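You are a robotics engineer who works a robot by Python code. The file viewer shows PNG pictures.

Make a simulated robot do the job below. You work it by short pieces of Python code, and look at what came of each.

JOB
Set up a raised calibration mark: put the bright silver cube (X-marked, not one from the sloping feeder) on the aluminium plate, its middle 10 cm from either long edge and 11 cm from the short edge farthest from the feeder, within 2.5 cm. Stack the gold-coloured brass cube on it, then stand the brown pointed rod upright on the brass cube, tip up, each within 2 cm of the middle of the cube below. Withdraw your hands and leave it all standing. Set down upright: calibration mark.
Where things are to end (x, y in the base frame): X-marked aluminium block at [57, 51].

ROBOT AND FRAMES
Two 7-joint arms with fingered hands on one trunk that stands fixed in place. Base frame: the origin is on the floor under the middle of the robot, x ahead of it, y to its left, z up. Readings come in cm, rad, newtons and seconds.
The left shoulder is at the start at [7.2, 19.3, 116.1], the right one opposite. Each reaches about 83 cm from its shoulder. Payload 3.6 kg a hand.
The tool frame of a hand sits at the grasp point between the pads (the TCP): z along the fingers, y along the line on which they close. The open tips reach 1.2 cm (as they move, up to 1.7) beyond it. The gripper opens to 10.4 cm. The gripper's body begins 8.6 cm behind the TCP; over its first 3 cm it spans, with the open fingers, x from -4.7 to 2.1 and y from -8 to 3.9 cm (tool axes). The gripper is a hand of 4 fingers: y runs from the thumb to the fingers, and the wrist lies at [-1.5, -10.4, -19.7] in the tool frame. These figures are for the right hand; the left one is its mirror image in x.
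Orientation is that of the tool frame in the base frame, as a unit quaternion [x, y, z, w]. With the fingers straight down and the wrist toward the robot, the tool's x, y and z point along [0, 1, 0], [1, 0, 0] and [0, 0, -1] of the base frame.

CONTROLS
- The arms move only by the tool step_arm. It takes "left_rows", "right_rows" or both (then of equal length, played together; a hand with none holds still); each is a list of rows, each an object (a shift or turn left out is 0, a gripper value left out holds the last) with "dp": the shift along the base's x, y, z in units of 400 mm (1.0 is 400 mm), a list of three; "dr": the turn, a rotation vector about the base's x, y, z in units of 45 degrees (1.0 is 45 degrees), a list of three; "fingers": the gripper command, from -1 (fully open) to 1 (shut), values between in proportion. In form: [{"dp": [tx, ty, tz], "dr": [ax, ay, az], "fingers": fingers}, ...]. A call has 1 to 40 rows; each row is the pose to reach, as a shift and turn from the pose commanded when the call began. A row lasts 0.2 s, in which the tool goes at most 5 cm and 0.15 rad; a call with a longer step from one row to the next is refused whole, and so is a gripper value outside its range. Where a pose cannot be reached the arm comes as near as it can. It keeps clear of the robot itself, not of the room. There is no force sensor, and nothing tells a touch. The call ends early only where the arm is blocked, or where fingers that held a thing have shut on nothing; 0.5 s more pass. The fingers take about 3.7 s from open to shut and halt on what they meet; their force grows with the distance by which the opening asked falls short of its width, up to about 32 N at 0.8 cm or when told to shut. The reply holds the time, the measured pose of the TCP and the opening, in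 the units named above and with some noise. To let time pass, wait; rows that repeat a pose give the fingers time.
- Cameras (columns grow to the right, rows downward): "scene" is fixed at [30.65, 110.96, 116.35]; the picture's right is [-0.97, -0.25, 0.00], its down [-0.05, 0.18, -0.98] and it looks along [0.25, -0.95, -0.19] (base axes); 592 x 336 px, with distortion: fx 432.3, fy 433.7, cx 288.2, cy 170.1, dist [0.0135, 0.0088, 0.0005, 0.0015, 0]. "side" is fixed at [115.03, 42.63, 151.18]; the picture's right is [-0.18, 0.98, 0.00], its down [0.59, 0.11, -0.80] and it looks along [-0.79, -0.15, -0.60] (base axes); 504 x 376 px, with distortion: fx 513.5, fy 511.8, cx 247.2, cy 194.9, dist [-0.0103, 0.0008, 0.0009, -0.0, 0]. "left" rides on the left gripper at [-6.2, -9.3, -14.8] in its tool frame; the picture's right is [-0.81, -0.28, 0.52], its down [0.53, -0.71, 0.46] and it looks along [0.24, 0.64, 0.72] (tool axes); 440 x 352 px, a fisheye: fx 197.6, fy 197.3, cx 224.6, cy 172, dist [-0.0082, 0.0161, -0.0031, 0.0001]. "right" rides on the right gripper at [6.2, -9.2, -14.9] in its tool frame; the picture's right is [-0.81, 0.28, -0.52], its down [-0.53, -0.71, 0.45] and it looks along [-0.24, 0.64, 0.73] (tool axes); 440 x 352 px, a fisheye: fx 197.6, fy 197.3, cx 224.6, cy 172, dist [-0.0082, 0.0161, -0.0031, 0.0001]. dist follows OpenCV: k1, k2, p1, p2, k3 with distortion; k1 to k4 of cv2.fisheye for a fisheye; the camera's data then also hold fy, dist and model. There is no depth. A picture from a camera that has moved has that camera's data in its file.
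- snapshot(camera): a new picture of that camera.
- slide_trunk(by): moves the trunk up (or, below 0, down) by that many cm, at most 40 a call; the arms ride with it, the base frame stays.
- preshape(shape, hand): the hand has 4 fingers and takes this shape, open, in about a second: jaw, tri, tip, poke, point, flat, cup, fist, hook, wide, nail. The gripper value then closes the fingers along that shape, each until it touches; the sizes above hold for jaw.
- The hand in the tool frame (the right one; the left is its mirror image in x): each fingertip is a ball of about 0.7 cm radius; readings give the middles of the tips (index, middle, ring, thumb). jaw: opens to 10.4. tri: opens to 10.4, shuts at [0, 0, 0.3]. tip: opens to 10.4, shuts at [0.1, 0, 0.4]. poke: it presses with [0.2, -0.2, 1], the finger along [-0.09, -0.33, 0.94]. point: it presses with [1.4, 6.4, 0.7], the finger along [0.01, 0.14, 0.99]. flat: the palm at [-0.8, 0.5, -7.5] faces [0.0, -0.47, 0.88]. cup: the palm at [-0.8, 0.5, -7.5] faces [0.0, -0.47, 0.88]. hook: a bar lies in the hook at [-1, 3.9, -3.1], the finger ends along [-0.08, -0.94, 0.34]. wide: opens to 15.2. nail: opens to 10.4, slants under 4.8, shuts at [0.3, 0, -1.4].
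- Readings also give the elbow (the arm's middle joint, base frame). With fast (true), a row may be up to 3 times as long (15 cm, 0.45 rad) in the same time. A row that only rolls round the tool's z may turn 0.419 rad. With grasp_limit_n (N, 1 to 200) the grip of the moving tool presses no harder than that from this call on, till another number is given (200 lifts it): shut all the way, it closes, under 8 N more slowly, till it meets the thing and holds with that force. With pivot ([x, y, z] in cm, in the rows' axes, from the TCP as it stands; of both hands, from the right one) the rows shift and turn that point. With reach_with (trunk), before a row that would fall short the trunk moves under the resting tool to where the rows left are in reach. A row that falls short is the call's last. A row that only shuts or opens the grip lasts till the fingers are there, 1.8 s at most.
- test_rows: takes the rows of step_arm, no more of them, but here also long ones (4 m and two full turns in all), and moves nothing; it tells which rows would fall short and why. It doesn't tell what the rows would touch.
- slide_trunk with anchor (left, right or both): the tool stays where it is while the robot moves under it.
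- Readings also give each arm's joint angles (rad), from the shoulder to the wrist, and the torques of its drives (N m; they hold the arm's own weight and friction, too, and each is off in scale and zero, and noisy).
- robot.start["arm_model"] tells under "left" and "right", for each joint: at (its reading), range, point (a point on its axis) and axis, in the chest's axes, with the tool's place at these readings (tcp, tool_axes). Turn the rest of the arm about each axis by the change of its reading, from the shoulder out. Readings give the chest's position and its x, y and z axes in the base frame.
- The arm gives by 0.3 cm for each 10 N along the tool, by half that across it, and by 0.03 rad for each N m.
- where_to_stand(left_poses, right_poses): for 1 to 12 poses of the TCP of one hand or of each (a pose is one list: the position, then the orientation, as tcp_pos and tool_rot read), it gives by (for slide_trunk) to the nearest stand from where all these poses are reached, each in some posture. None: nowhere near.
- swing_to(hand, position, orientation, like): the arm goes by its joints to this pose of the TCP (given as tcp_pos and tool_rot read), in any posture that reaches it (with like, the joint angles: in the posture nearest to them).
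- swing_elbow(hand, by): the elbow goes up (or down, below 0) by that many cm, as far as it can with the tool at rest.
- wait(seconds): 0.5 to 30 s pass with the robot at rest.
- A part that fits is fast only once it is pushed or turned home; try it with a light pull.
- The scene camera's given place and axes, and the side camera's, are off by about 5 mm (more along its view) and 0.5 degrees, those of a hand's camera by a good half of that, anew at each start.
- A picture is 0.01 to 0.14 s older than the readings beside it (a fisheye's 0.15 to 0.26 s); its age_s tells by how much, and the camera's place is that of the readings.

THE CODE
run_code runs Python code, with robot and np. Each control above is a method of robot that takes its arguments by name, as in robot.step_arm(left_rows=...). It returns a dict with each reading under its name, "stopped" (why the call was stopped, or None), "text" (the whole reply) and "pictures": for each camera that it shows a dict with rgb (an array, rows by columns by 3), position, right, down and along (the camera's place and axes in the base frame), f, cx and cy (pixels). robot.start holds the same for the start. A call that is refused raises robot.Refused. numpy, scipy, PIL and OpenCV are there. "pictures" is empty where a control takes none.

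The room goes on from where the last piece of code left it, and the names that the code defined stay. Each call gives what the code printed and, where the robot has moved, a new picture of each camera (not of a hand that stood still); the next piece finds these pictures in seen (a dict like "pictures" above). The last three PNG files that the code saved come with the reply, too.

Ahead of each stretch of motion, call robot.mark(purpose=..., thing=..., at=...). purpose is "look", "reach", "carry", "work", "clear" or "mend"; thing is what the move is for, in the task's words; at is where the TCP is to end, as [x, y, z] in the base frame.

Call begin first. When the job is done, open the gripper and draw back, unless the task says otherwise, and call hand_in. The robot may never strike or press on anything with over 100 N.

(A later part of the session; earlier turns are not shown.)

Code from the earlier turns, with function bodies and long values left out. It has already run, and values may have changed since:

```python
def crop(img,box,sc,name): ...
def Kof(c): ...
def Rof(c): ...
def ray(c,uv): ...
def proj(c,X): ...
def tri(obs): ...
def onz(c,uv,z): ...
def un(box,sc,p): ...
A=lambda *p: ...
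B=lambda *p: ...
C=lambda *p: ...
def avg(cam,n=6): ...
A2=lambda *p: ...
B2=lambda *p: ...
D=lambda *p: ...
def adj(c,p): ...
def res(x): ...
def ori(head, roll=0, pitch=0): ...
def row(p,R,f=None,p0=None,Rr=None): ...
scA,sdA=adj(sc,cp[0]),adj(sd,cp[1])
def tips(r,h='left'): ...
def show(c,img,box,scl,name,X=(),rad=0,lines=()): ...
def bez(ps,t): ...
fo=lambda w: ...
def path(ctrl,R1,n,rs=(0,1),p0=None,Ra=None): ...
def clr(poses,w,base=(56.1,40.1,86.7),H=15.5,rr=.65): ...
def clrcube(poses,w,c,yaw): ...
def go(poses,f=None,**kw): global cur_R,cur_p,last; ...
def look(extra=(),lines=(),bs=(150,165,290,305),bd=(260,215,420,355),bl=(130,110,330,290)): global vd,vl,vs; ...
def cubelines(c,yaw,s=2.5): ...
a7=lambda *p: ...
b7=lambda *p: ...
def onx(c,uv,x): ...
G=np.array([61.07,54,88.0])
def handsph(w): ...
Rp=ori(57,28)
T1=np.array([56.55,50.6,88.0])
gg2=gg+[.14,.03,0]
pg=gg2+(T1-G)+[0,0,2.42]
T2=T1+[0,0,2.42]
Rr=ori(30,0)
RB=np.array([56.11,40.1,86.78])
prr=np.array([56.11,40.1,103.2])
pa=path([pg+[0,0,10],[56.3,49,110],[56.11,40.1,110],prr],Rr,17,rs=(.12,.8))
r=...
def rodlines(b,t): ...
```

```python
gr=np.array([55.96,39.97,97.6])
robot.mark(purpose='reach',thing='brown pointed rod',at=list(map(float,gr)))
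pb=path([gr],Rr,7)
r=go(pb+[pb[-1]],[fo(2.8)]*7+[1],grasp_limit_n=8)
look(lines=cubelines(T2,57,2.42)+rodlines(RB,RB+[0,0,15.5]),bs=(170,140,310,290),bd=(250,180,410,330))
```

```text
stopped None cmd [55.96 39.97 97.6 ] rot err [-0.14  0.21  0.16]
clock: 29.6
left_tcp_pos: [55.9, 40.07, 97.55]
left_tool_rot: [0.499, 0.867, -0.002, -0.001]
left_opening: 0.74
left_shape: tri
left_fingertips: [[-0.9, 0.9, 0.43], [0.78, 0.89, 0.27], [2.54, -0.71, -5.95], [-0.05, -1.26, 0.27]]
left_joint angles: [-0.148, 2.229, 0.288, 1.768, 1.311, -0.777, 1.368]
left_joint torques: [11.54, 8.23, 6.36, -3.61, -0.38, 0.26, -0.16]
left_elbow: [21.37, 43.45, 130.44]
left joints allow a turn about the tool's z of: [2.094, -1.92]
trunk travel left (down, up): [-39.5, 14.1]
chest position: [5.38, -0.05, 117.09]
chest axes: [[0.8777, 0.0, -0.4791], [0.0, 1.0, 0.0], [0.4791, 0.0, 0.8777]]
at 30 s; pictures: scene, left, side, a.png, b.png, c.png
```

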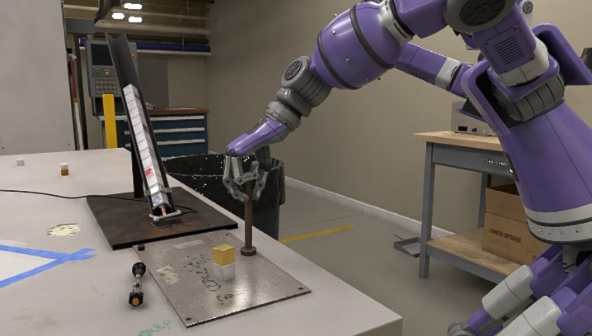

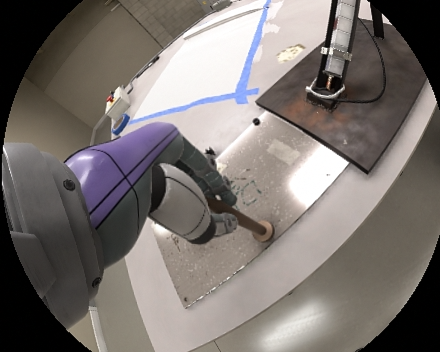

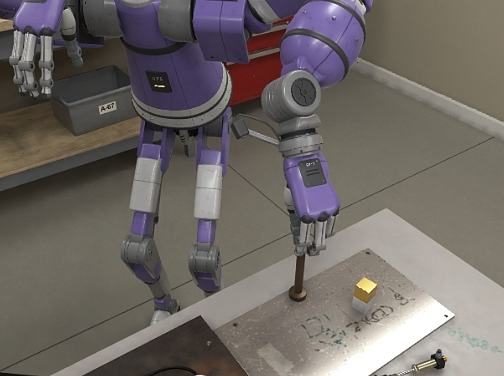

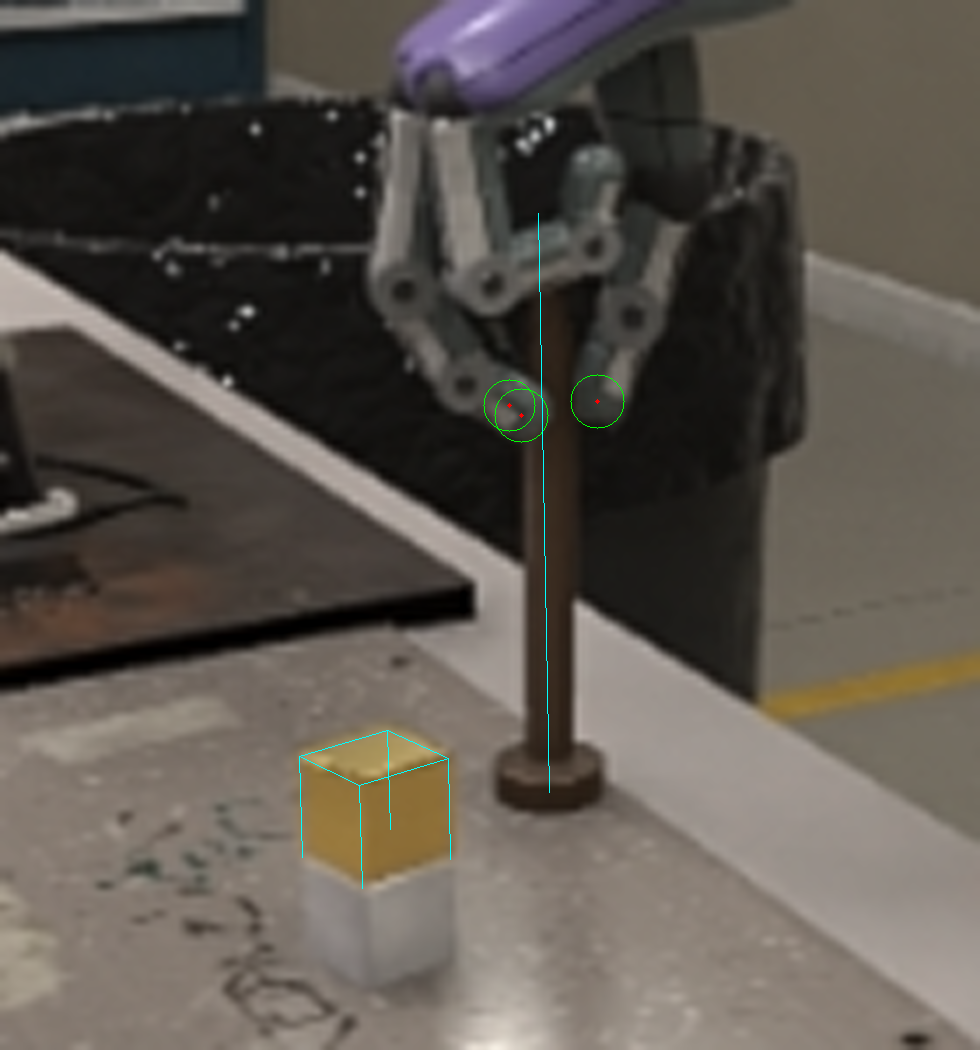

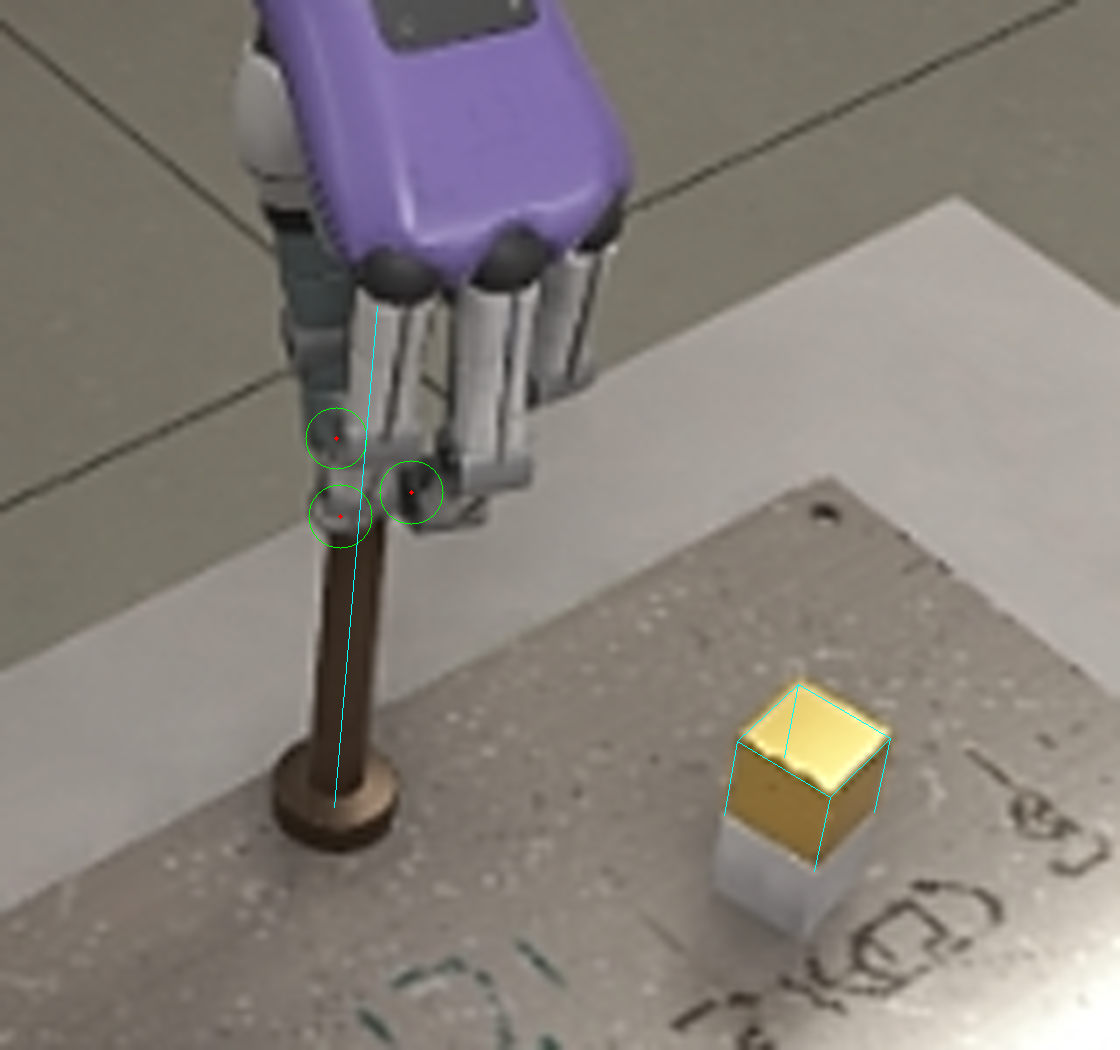

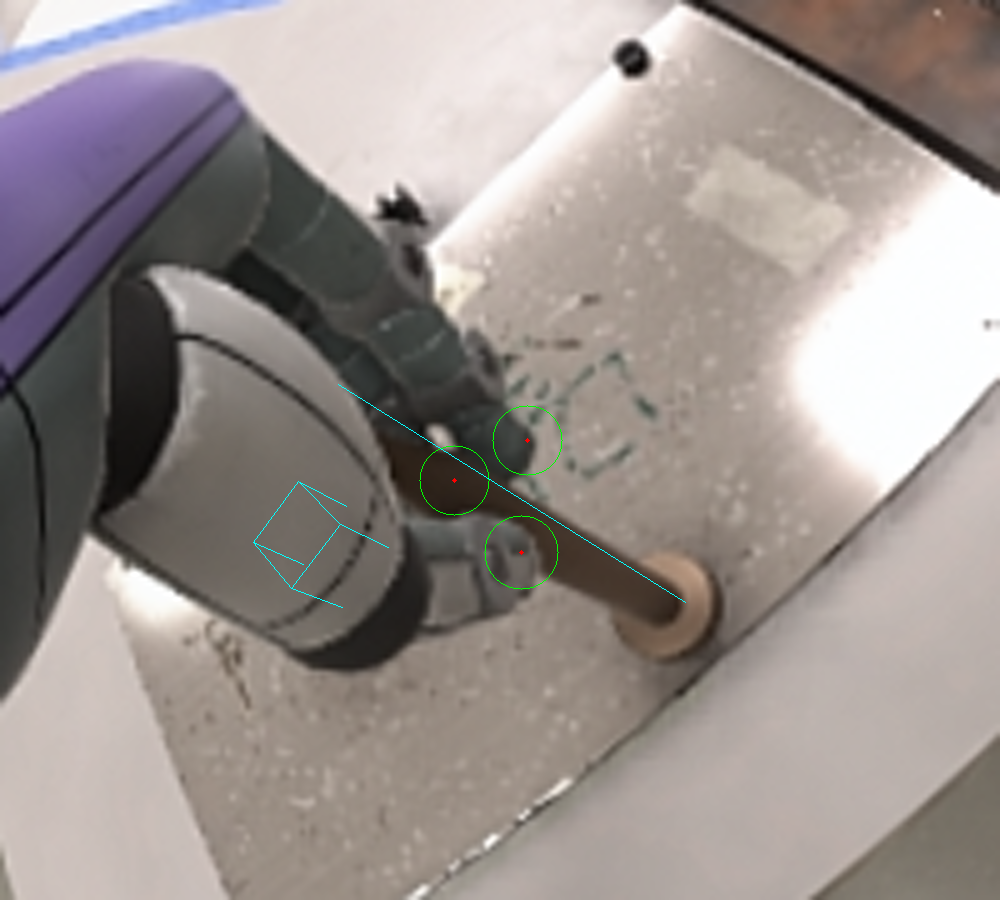

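```python
TOP=np.array([56.52,50.62,91.67])
hov=gr+(TOP-RB)+[0.05,0,1.0]
pa=path([gr+[0,0,8.5],hov+[0,-2,3],hov+[0,0,2],hov],Rr,16)
print(np.array([p-hov+[0,0,1] for p,_ in pa]).T)
robot.mark(purpose='carry',thing='brown pointed rod',at=list(map(float,hov-[0,0,1])))
r=go(pa)
BS=(160,140,290,290);BD=(300,180,440,320)
look(lines=cubelines(T2,57,2.42)+rodlines(TOP,TOP+[0,0,16.5]),bs=BS,bd=BD)
```

```text
[[ -0.46  -0.46  -0.44  -0.41  -0.35  -0.29  -0.21  -0.14  -0.09  -0.04  -0.02  -0.01  -0.    -0.    -0.     0.  ]
 [-10.51 -10.43 -10.13  -9.49  -8.46  -7.11  -5.58  -4.04  -2.67  -1.58  -0.81  -0.35  -0.11  -0.02  -0.     0.  ]
 [ -4.51  -3.52  -2.15  -0.67   0.7    1.78   2.52   2.91   2.98   2.82   2.49   2.09   1.69   1.33   1.09   1.  ]]
stopped None cmd [ 56.42  50.49 103.49] rot err [-0.14  0.21  0.16]
clock: 33.0
left_tcp_pos: [56.51, 50.6, 103.48]
left_tool_rot: [0.499, 0.867, -0.002, -0.001]
left_opening: 0.48
left_shape: tri
left_fingertips: [[-0.9, 0.9, 0.43], [0.88, 0.91, 0.34], [2.42, -0.41, -6.54], [0.03, -1.05, 0.23]]
left_joint angles: [-0.061, 2.098, 0.311, 1.457, 1.599, -0.833, 0.803]
left_joint torques: [11.75, 11.18, 7.24, -3.5, -0.44, 0.82, -0.01]
left_elbow: [18.41, 45.85, 128.57]
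left joints allow a turn about the tool's z of: [1.396, -1.571]
trunk travel left (down, up): [-39.5, 14.1]
chest position: [5.4, -0.04, 117.09]
chest axes: [[0.8777, -0.0001, -0.4793], [0.0, 1.0, -0.0001], [0.4793, 0.0001, 0.8777]]
at 33 s; pictures: scene, left, side, a.png, b.png, c.png
```

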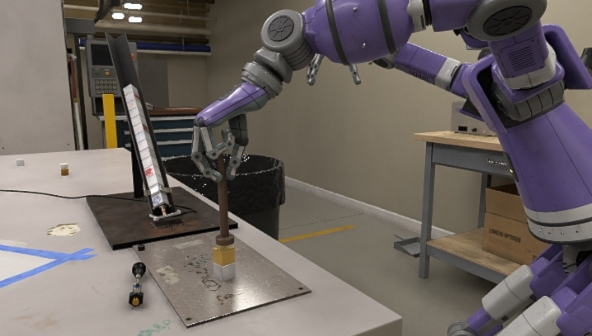

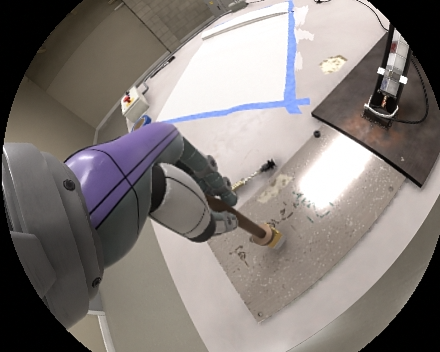

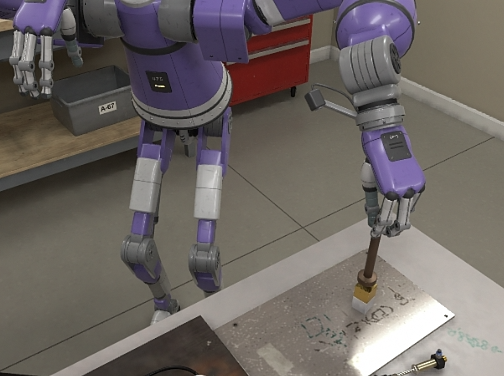

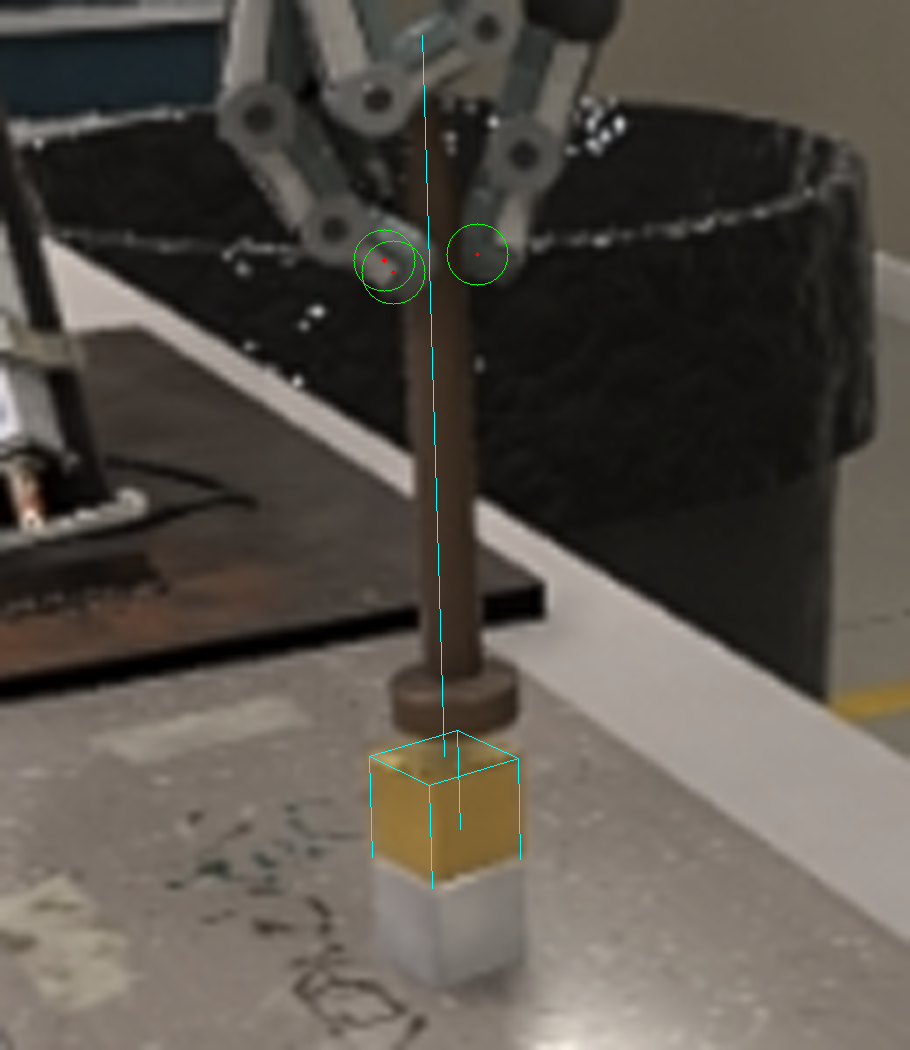

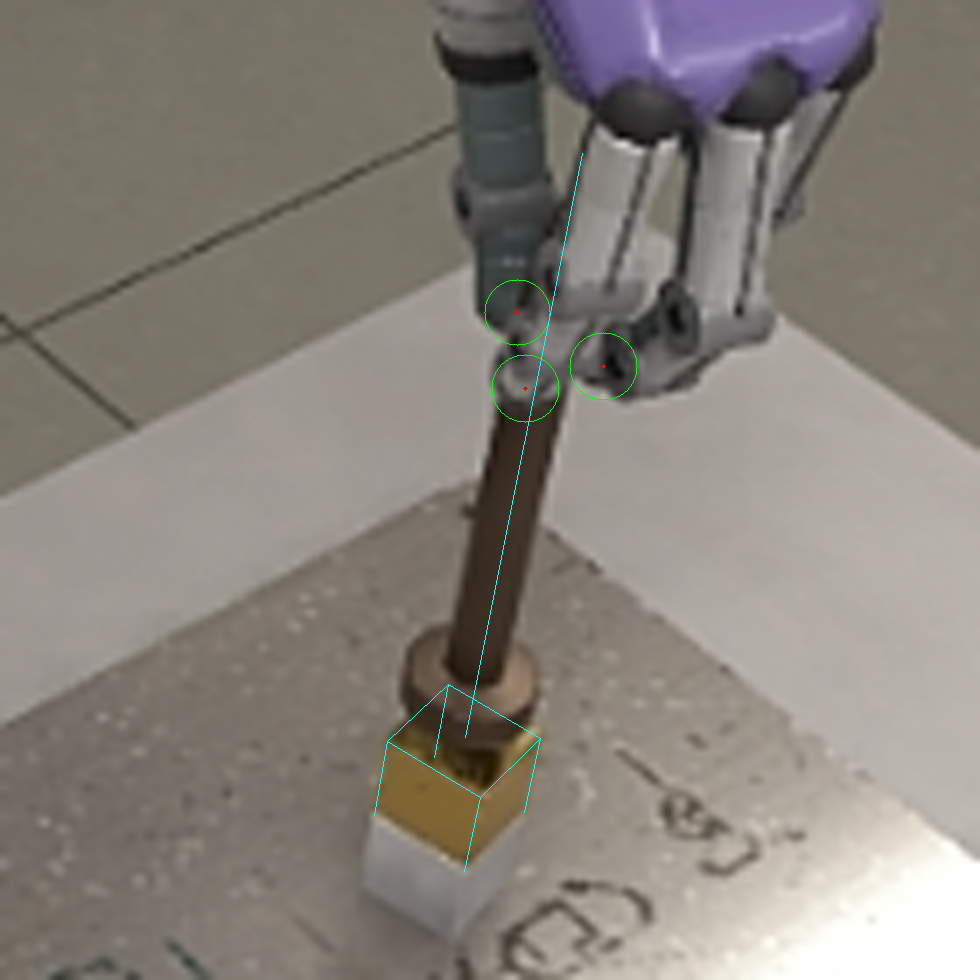

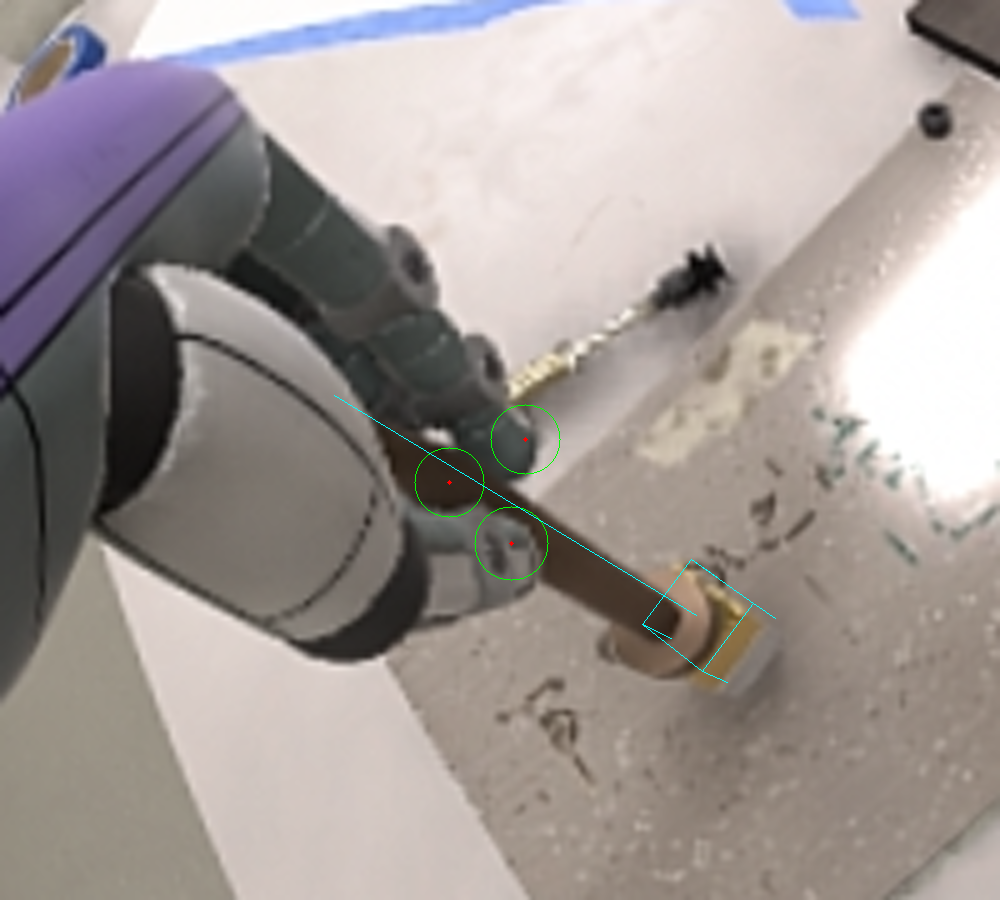

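```python
F,e=tri([(scA,un(BS,7,(454,679))),(sdA,un(BD,7,(471,673)))]);print(F,e)
d=TOP-(F-[0,0,.68]);print(d)
if np.linalg.norm(d[:2])<.5 and -1.25<d[2]<-.7:
    pr=hov+[d[0]*.9,d[1]*.9,(d[2]-1.0)/2-.06]
    robot.mark(purpose='carry',thing='brown pointed rod',at=list(map(float,pr)))
    r=go(path([pr+[0,0,.6],pr],Rr,6))
    look(lines=rodlines(TOP,TOP+[0,0,16.5]),bs=BS,bd=BD)
```

```text
[56.28 50.5  93.48] [array([-0.1,  0.1]), array([-0. , -0.1])]
[ 0.24  0.12 -1.13]
stopped None cmd [ 56.63  50.59 102.37] rot err [-0.16 -0.04 -0.  ]
clock: 34.4
left_tcp_pos: [56.7, 50.64, 102.63]
left_tool_rot: [0.5, 0.866, -0.001, 0.001]
left_opening: 0.5
left_shape: tri
left_fingertips: [[-0.94, 0.76, 0.34], [0.92, 0.75, 0.27], [2.42, -0.41, -6.54], [0.03, -1.05, 0.23]]
left_joint angles: [-0.087, 2.098, 0.314, 1.452, 1.59, -0.808, 0.817]
left_joint torques: [9.71, 10.01, 5.39, -1.89, -0.22, 0.41, -0.07]
left_elbow: [18.58, 45.82, 128.58]
left joints allow a turn about the tool's z of: [1.396, -1.571]
trunk travel left (down, up): [-39.5, 14.1]
chest position: [5.34, -0.08, 117.1]
chest axes: [[0.878, 0.0001, -0.4787], [0.0, 1.0, 0.0002], [0.4787, -0.0002, 0.878]]
at 34 s; pictures: scene, left, side, a.png, b.png, c.png
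```

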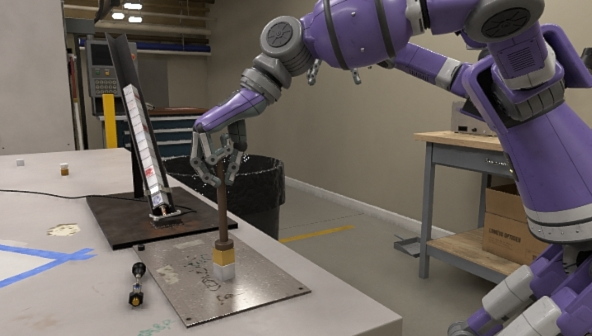

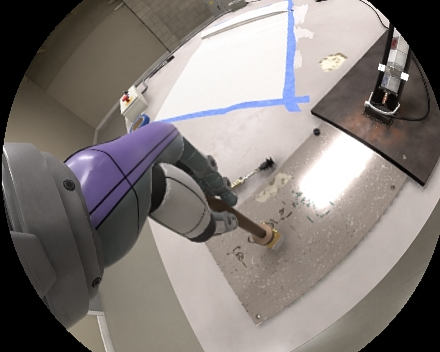

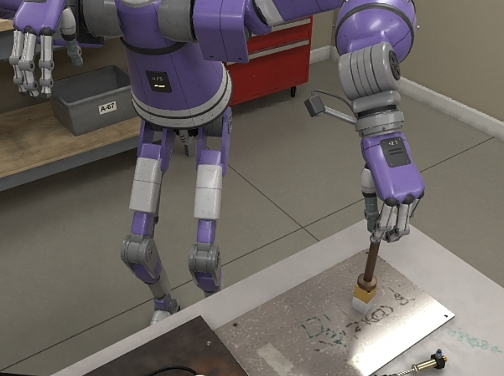

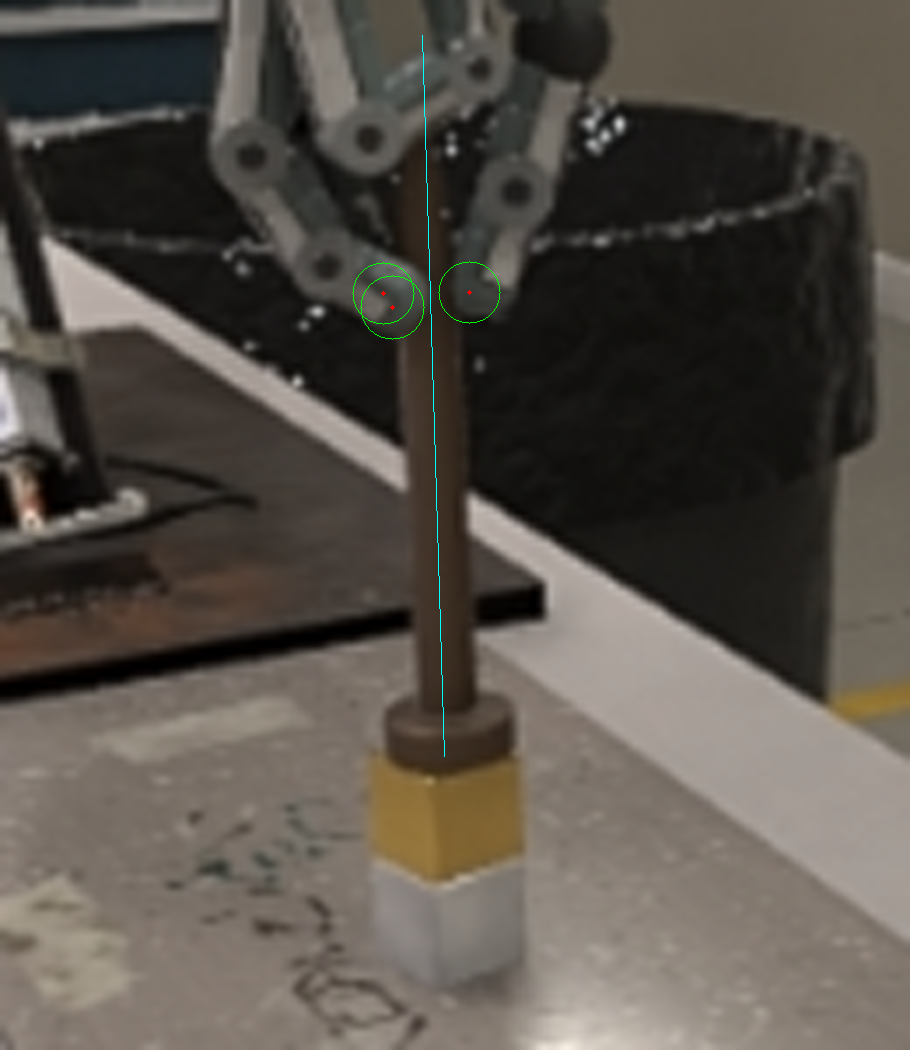

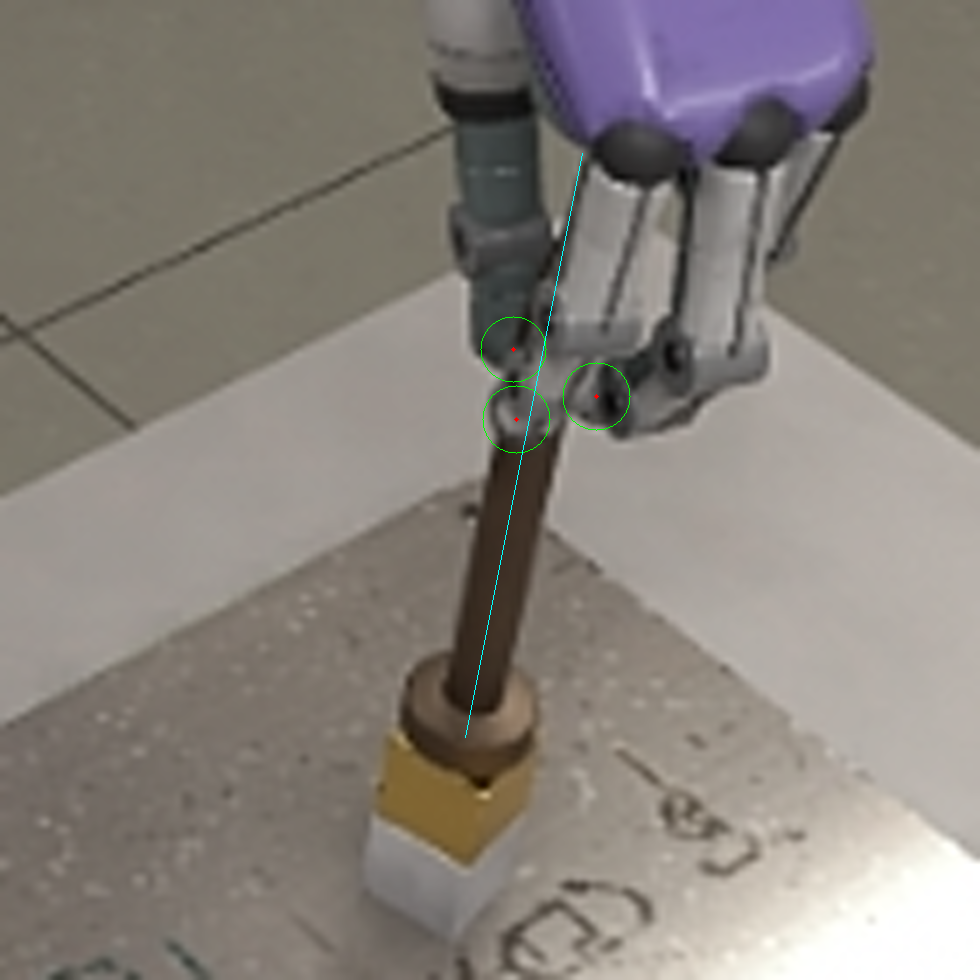

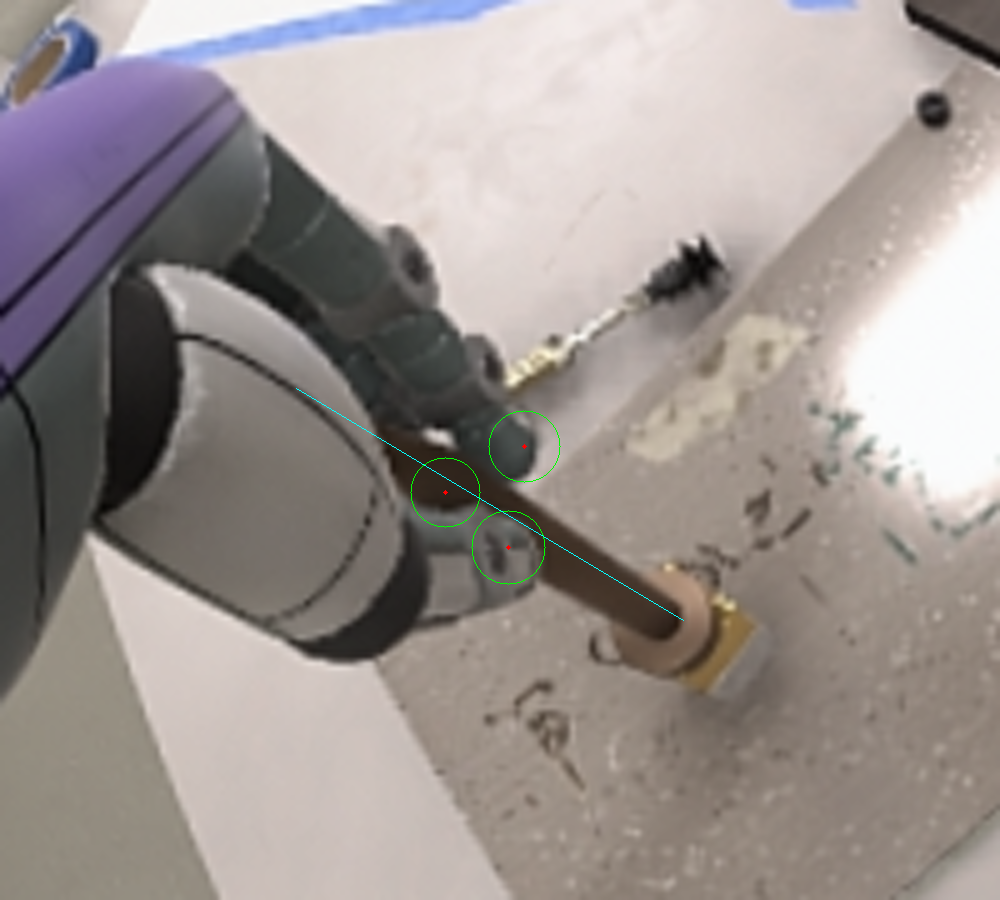

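```python
pr2=pr+[0,0,.13]
robot.mark(purpose='clear',thing='brown pointed rod',at=list(map(float,pr2)))
r=go([(pr2,Rr),(pr2,Rr)],[1,fo(4.6)])
look(lines=rodlines(TOP,TOP+[0,0,15.5]),bs=BS,bd=BD)
```

```text
stopped None cmd [ 56.63  50.59 102.5 ] rot err [-0.3   0.17 -0.1 ]
clock: 36.2
left_tcp_pos: [56.64, 50.82, 102.48]
left_tool_rot: [0.501, 0.866, -0.003, 0.0]
left_opening: 4.45
left_shape: tri
left_fingertips: [[-0.92, 2.99, 0.41], [0.87, 2.97, 0.34], [2.5, -0.69, -5.6], [0.03, -3.17, 0.24]]
left_joint angles: [-0.089, 2.098, 0.311, 1.454, 1.588, -0.808, 0.819]
left_joint torques: [10.95, 11.28, 6.45, -3.35, -0.26, 0.59, -0.05]
left_elbow: [18.44, 45.89, 128.23]
left joints allow a turn about the tool's z of: [1.396, -1.571]
trunk travel left (down, up): [-39.5, 14.1]
chest position: [5.38, -0.05, 117.09]
chest axes: [[0.8777, 0.0, -0.4791], [0.0, 1.0, 0.0], [0.4791, 0.0, 0.8777]]
at 36 s; pictures: scene, left, side, a.png, b.png, c.png
```

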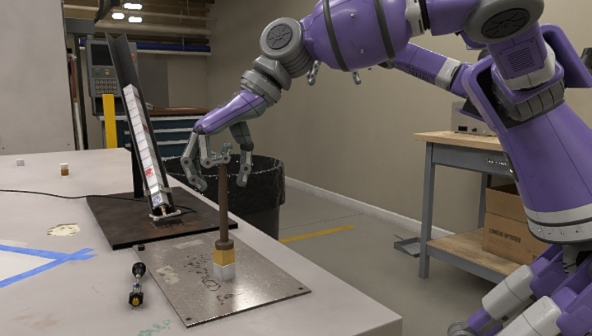

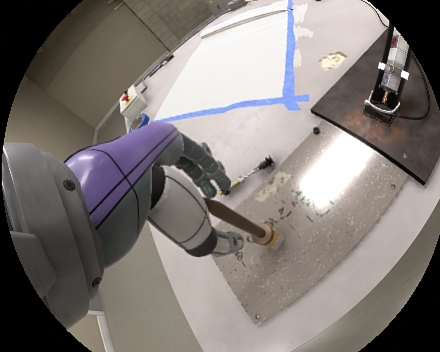

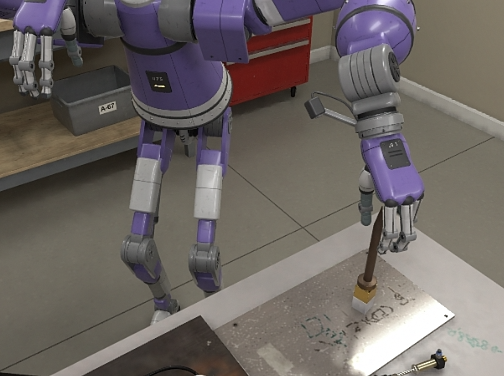

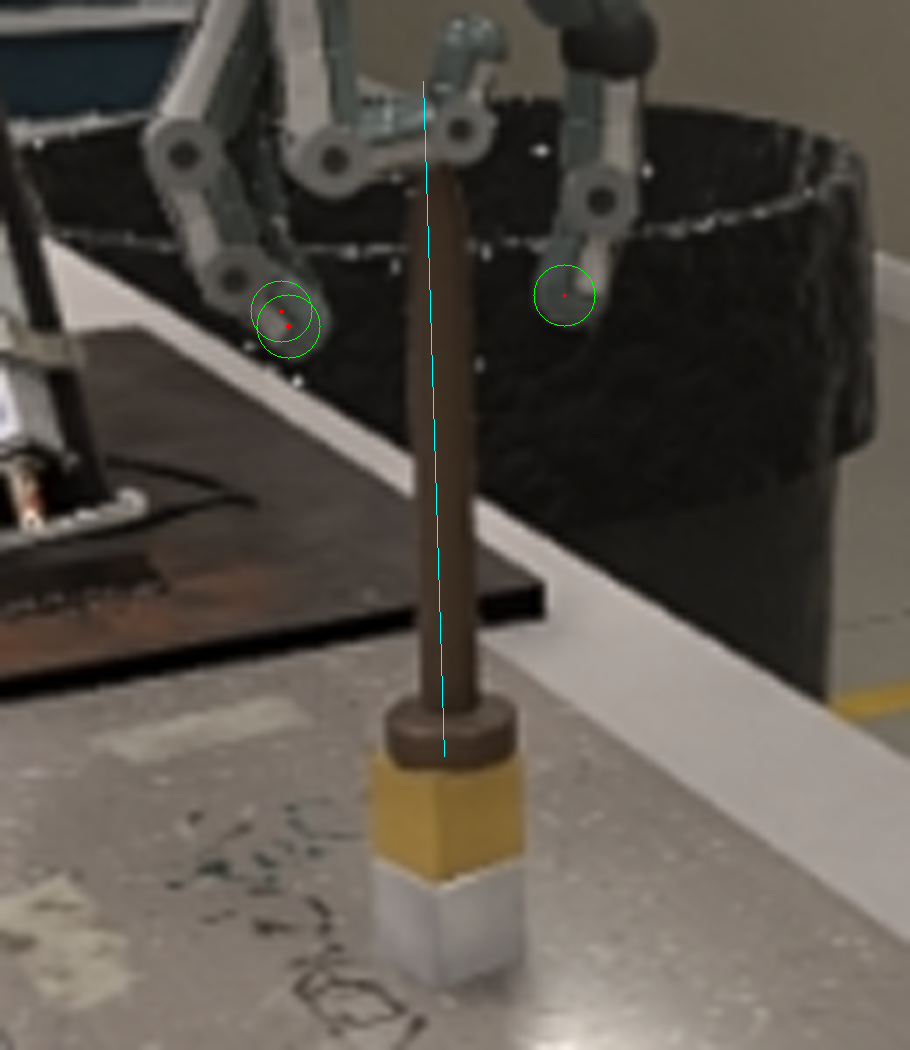

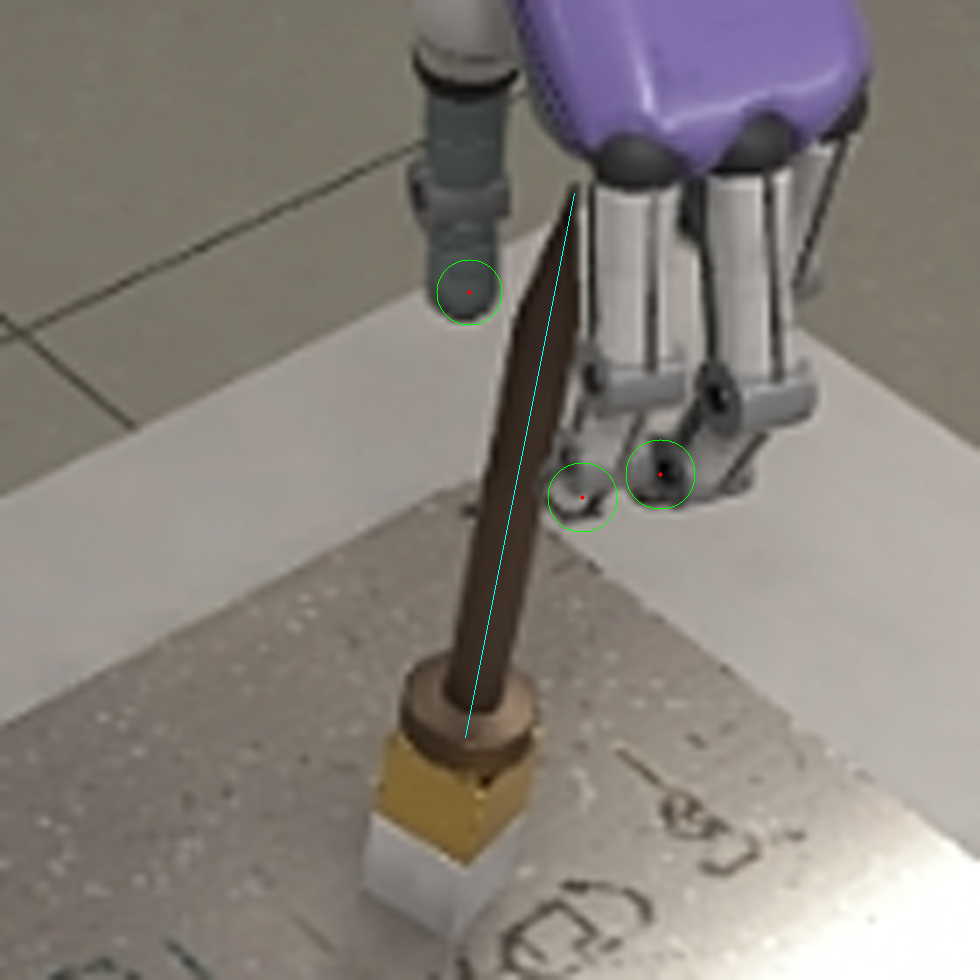

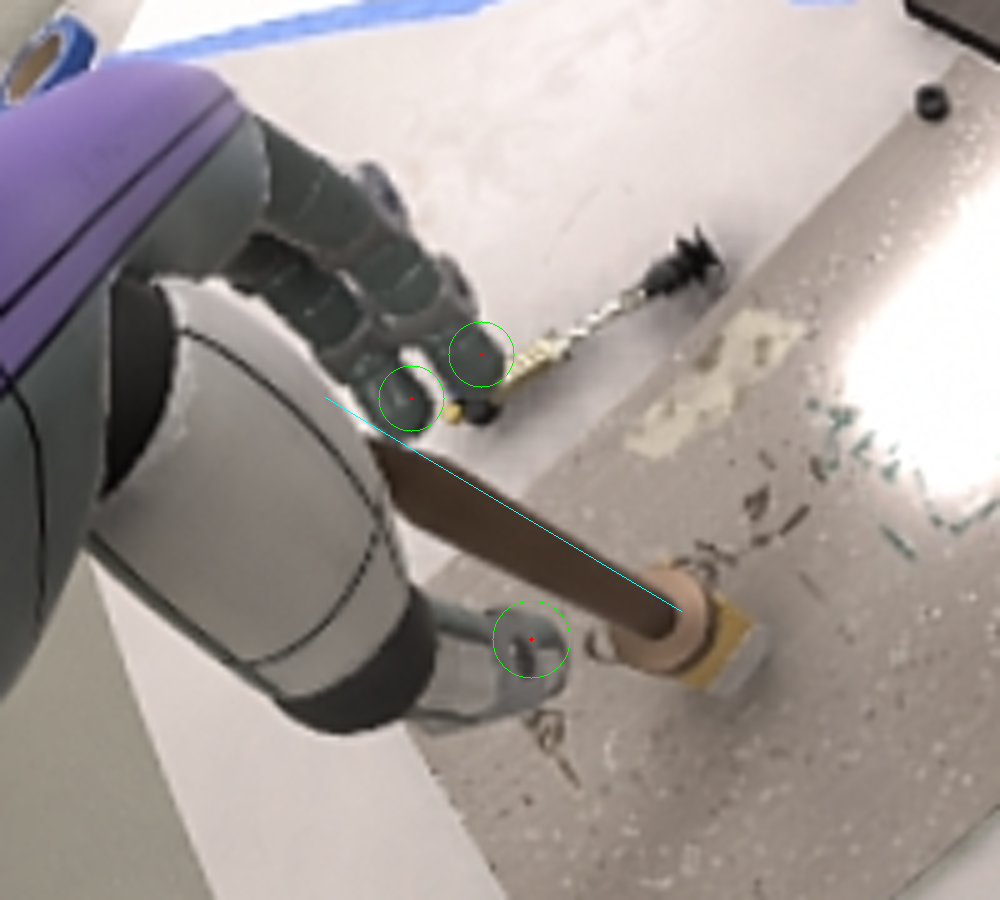

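```python
end=np.array([38,48,115.]);Re=ori(20,0)
pa=path([pr2+[0,0,6],pr2+[0,0,11],pr2+[0,0,13],[50,50,115.5],end],Re,16,rs=(.5,1))
c=clr(pa,4.6,base=TOP);print(c)
t=robot.test_rows(left_rows=[row(p,R) for p,R in pa])['text'];print(t)
if t.startswith('every') and c.min()>.7:
    robot.mark(purpose='clear',thing='calibration mark',at=list(map(float,end)))
    r=go(pa,-1)
    look(bs=BS,bd=BD)
```

```text
[ 1.21  1.41  1.47  1.48  1.8   2.73  3.79  4.67  5.41  6.25  7.56  9.47 11.74 13.77 15.24 15.8 ]
every row is in reach
left fingertips at the last pose, as now bent (base frame): [[41.1, 48.3, 114.6], [40.5, 50.0, 114.6], [36.5, 50.2, 120.6], [35.1, 47.1, 114.7]]
stopped None cmd [ 38.  48. 115.] rot err [-0.25  0.04 -0.05]
clock: 39.7
left_tcp_pos: [37.97, 48.26, 115.04]
left_tool_rot: [0.574, 0.819, -0.002, 0.001]
left_opening: 9.77
left_shape: tri
left_fingertips: [[-0.93, 5.84, 0.29], [0.86, 5.96, 0.34], [2.5, -0.69, -5.6], [0.01, -5.94, 0.18]]
left_joint angles: [1.388, 1.958, -0.471, 1.951, 1.656, -1.321, 0.532]
left_joint torques: [2.17, 8.24, 7.62, -2.9, -0.15, 0.6, -0.13]
left_elbow: [0.56, 48.7, 124.81]
left joints allow a turn about the tool's z of: [1.396, -2.793]
trunk travel left (down, up): [-39.5, 14.1]
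chest position: [5.36, -0.05, 117.1]
chest axes: [[0.8779, 0.0, -0.4789], [0.0, 1.0, 0.0], [0.4789, 0.0, 0.8779]]
at 43 s; pictures: scene, left, side, a.png, b.png, c.png
```

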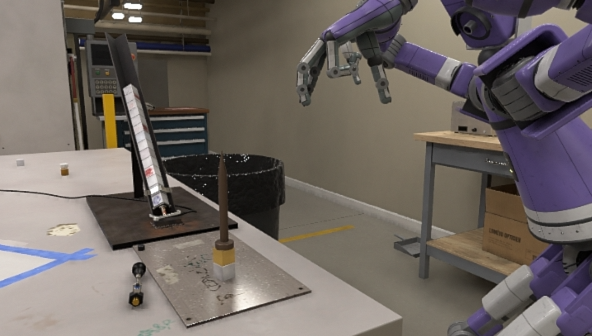

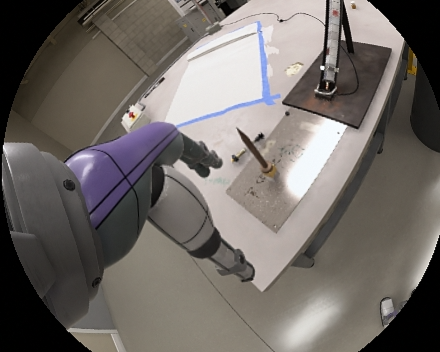

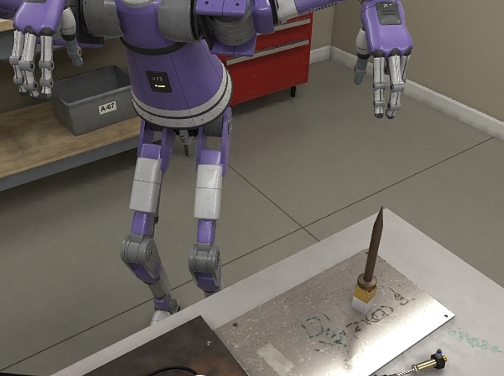

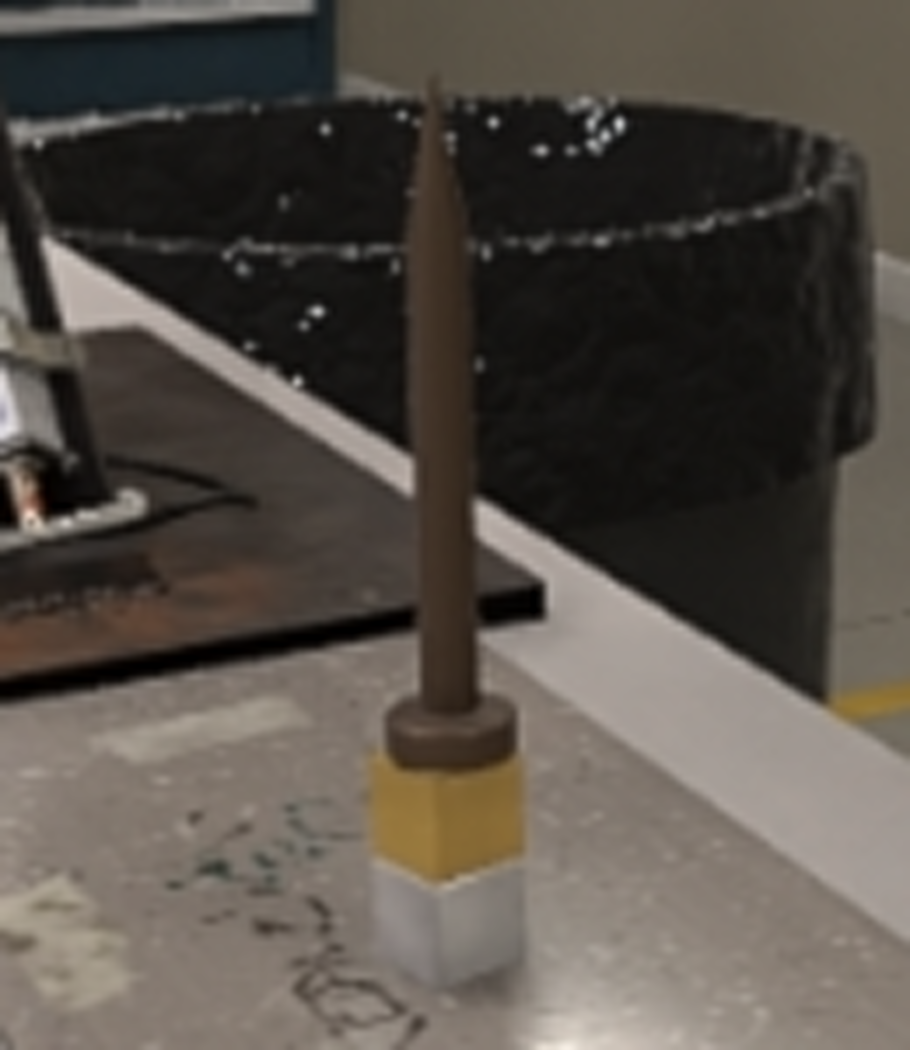

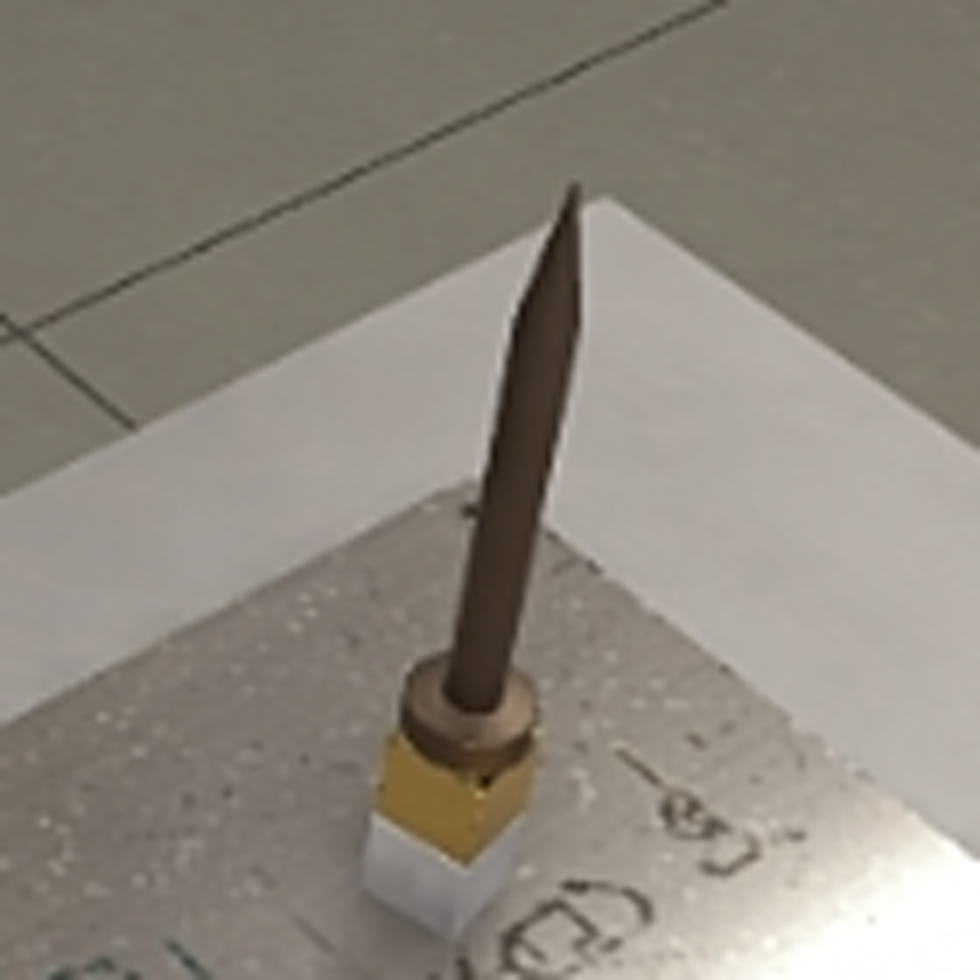

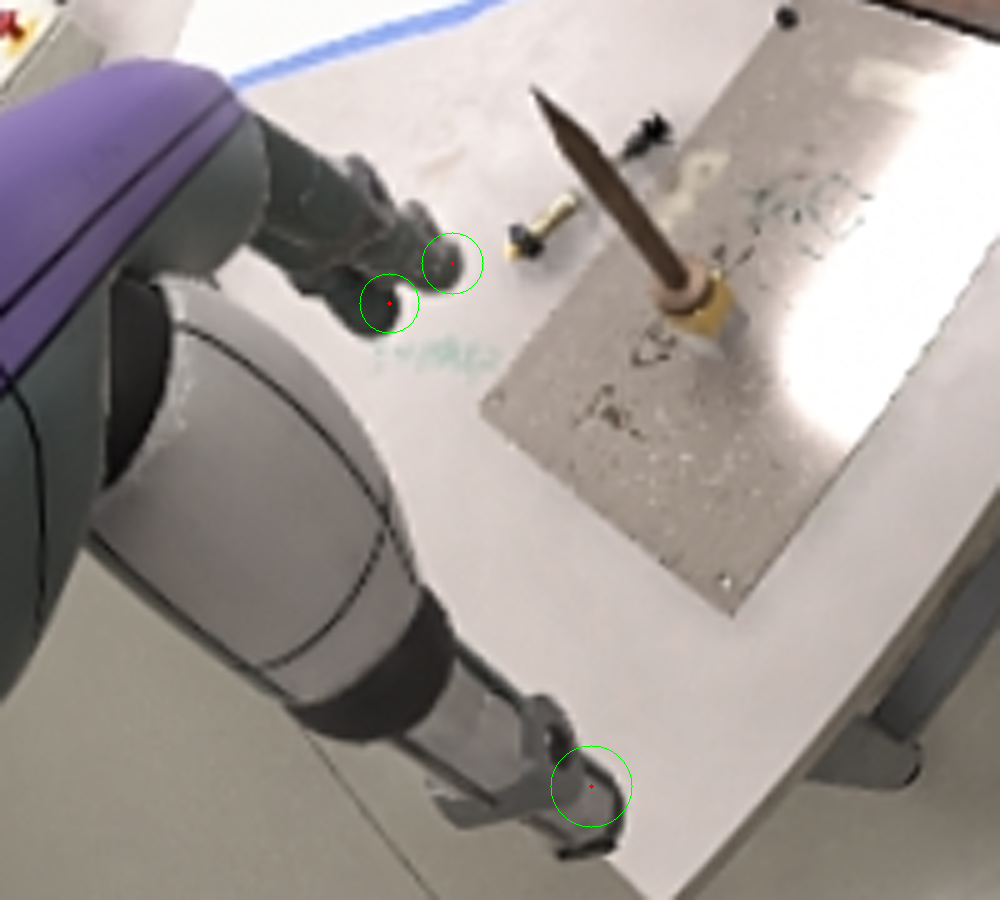

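```python
tip,_=tri([(scA,un(BS,7,(433,75))),(sdA,un(BD,7,(576,182)))]);F,_=tri([(scA,un(BS,7,(451,713))),(sdA,un(BD,7,(471,701)))])
print('tip',tip,'foot',F,'tilt',np.degrees(np.arctan2(np.linalg.norm((tip-F)[:2]),(tip-F)[2])),'off',np.linalg.norm((F-TOP)[:2]))
a=np.array([42.02,51.57]);b=np.array([55.55,65.28]);W=np.linalg.norm(b-a);u=(b-a)/W;v=np.array([u[1],-u[0]]);q=T1[:2]-a
print('long edges',q@u,W-q@u,'short edge',q@v,'to [57,51]',np.linalg.norm(T1[:2]-[57,51]))
```

```text
tip [ 56.28  50.65 107.3 ] foot [56.35 50.61 92.69] tilt 0.2918719274782802 off 0.1742555567650972
long edges 9.51573627168374 9.746272969306668 short edge 11.023273706470425 to [57,51] 0.6020797289396159
at 43 s; pictures: none, as the robot has not moved
```

Request:
hand_in()

```text
Handed in.
```

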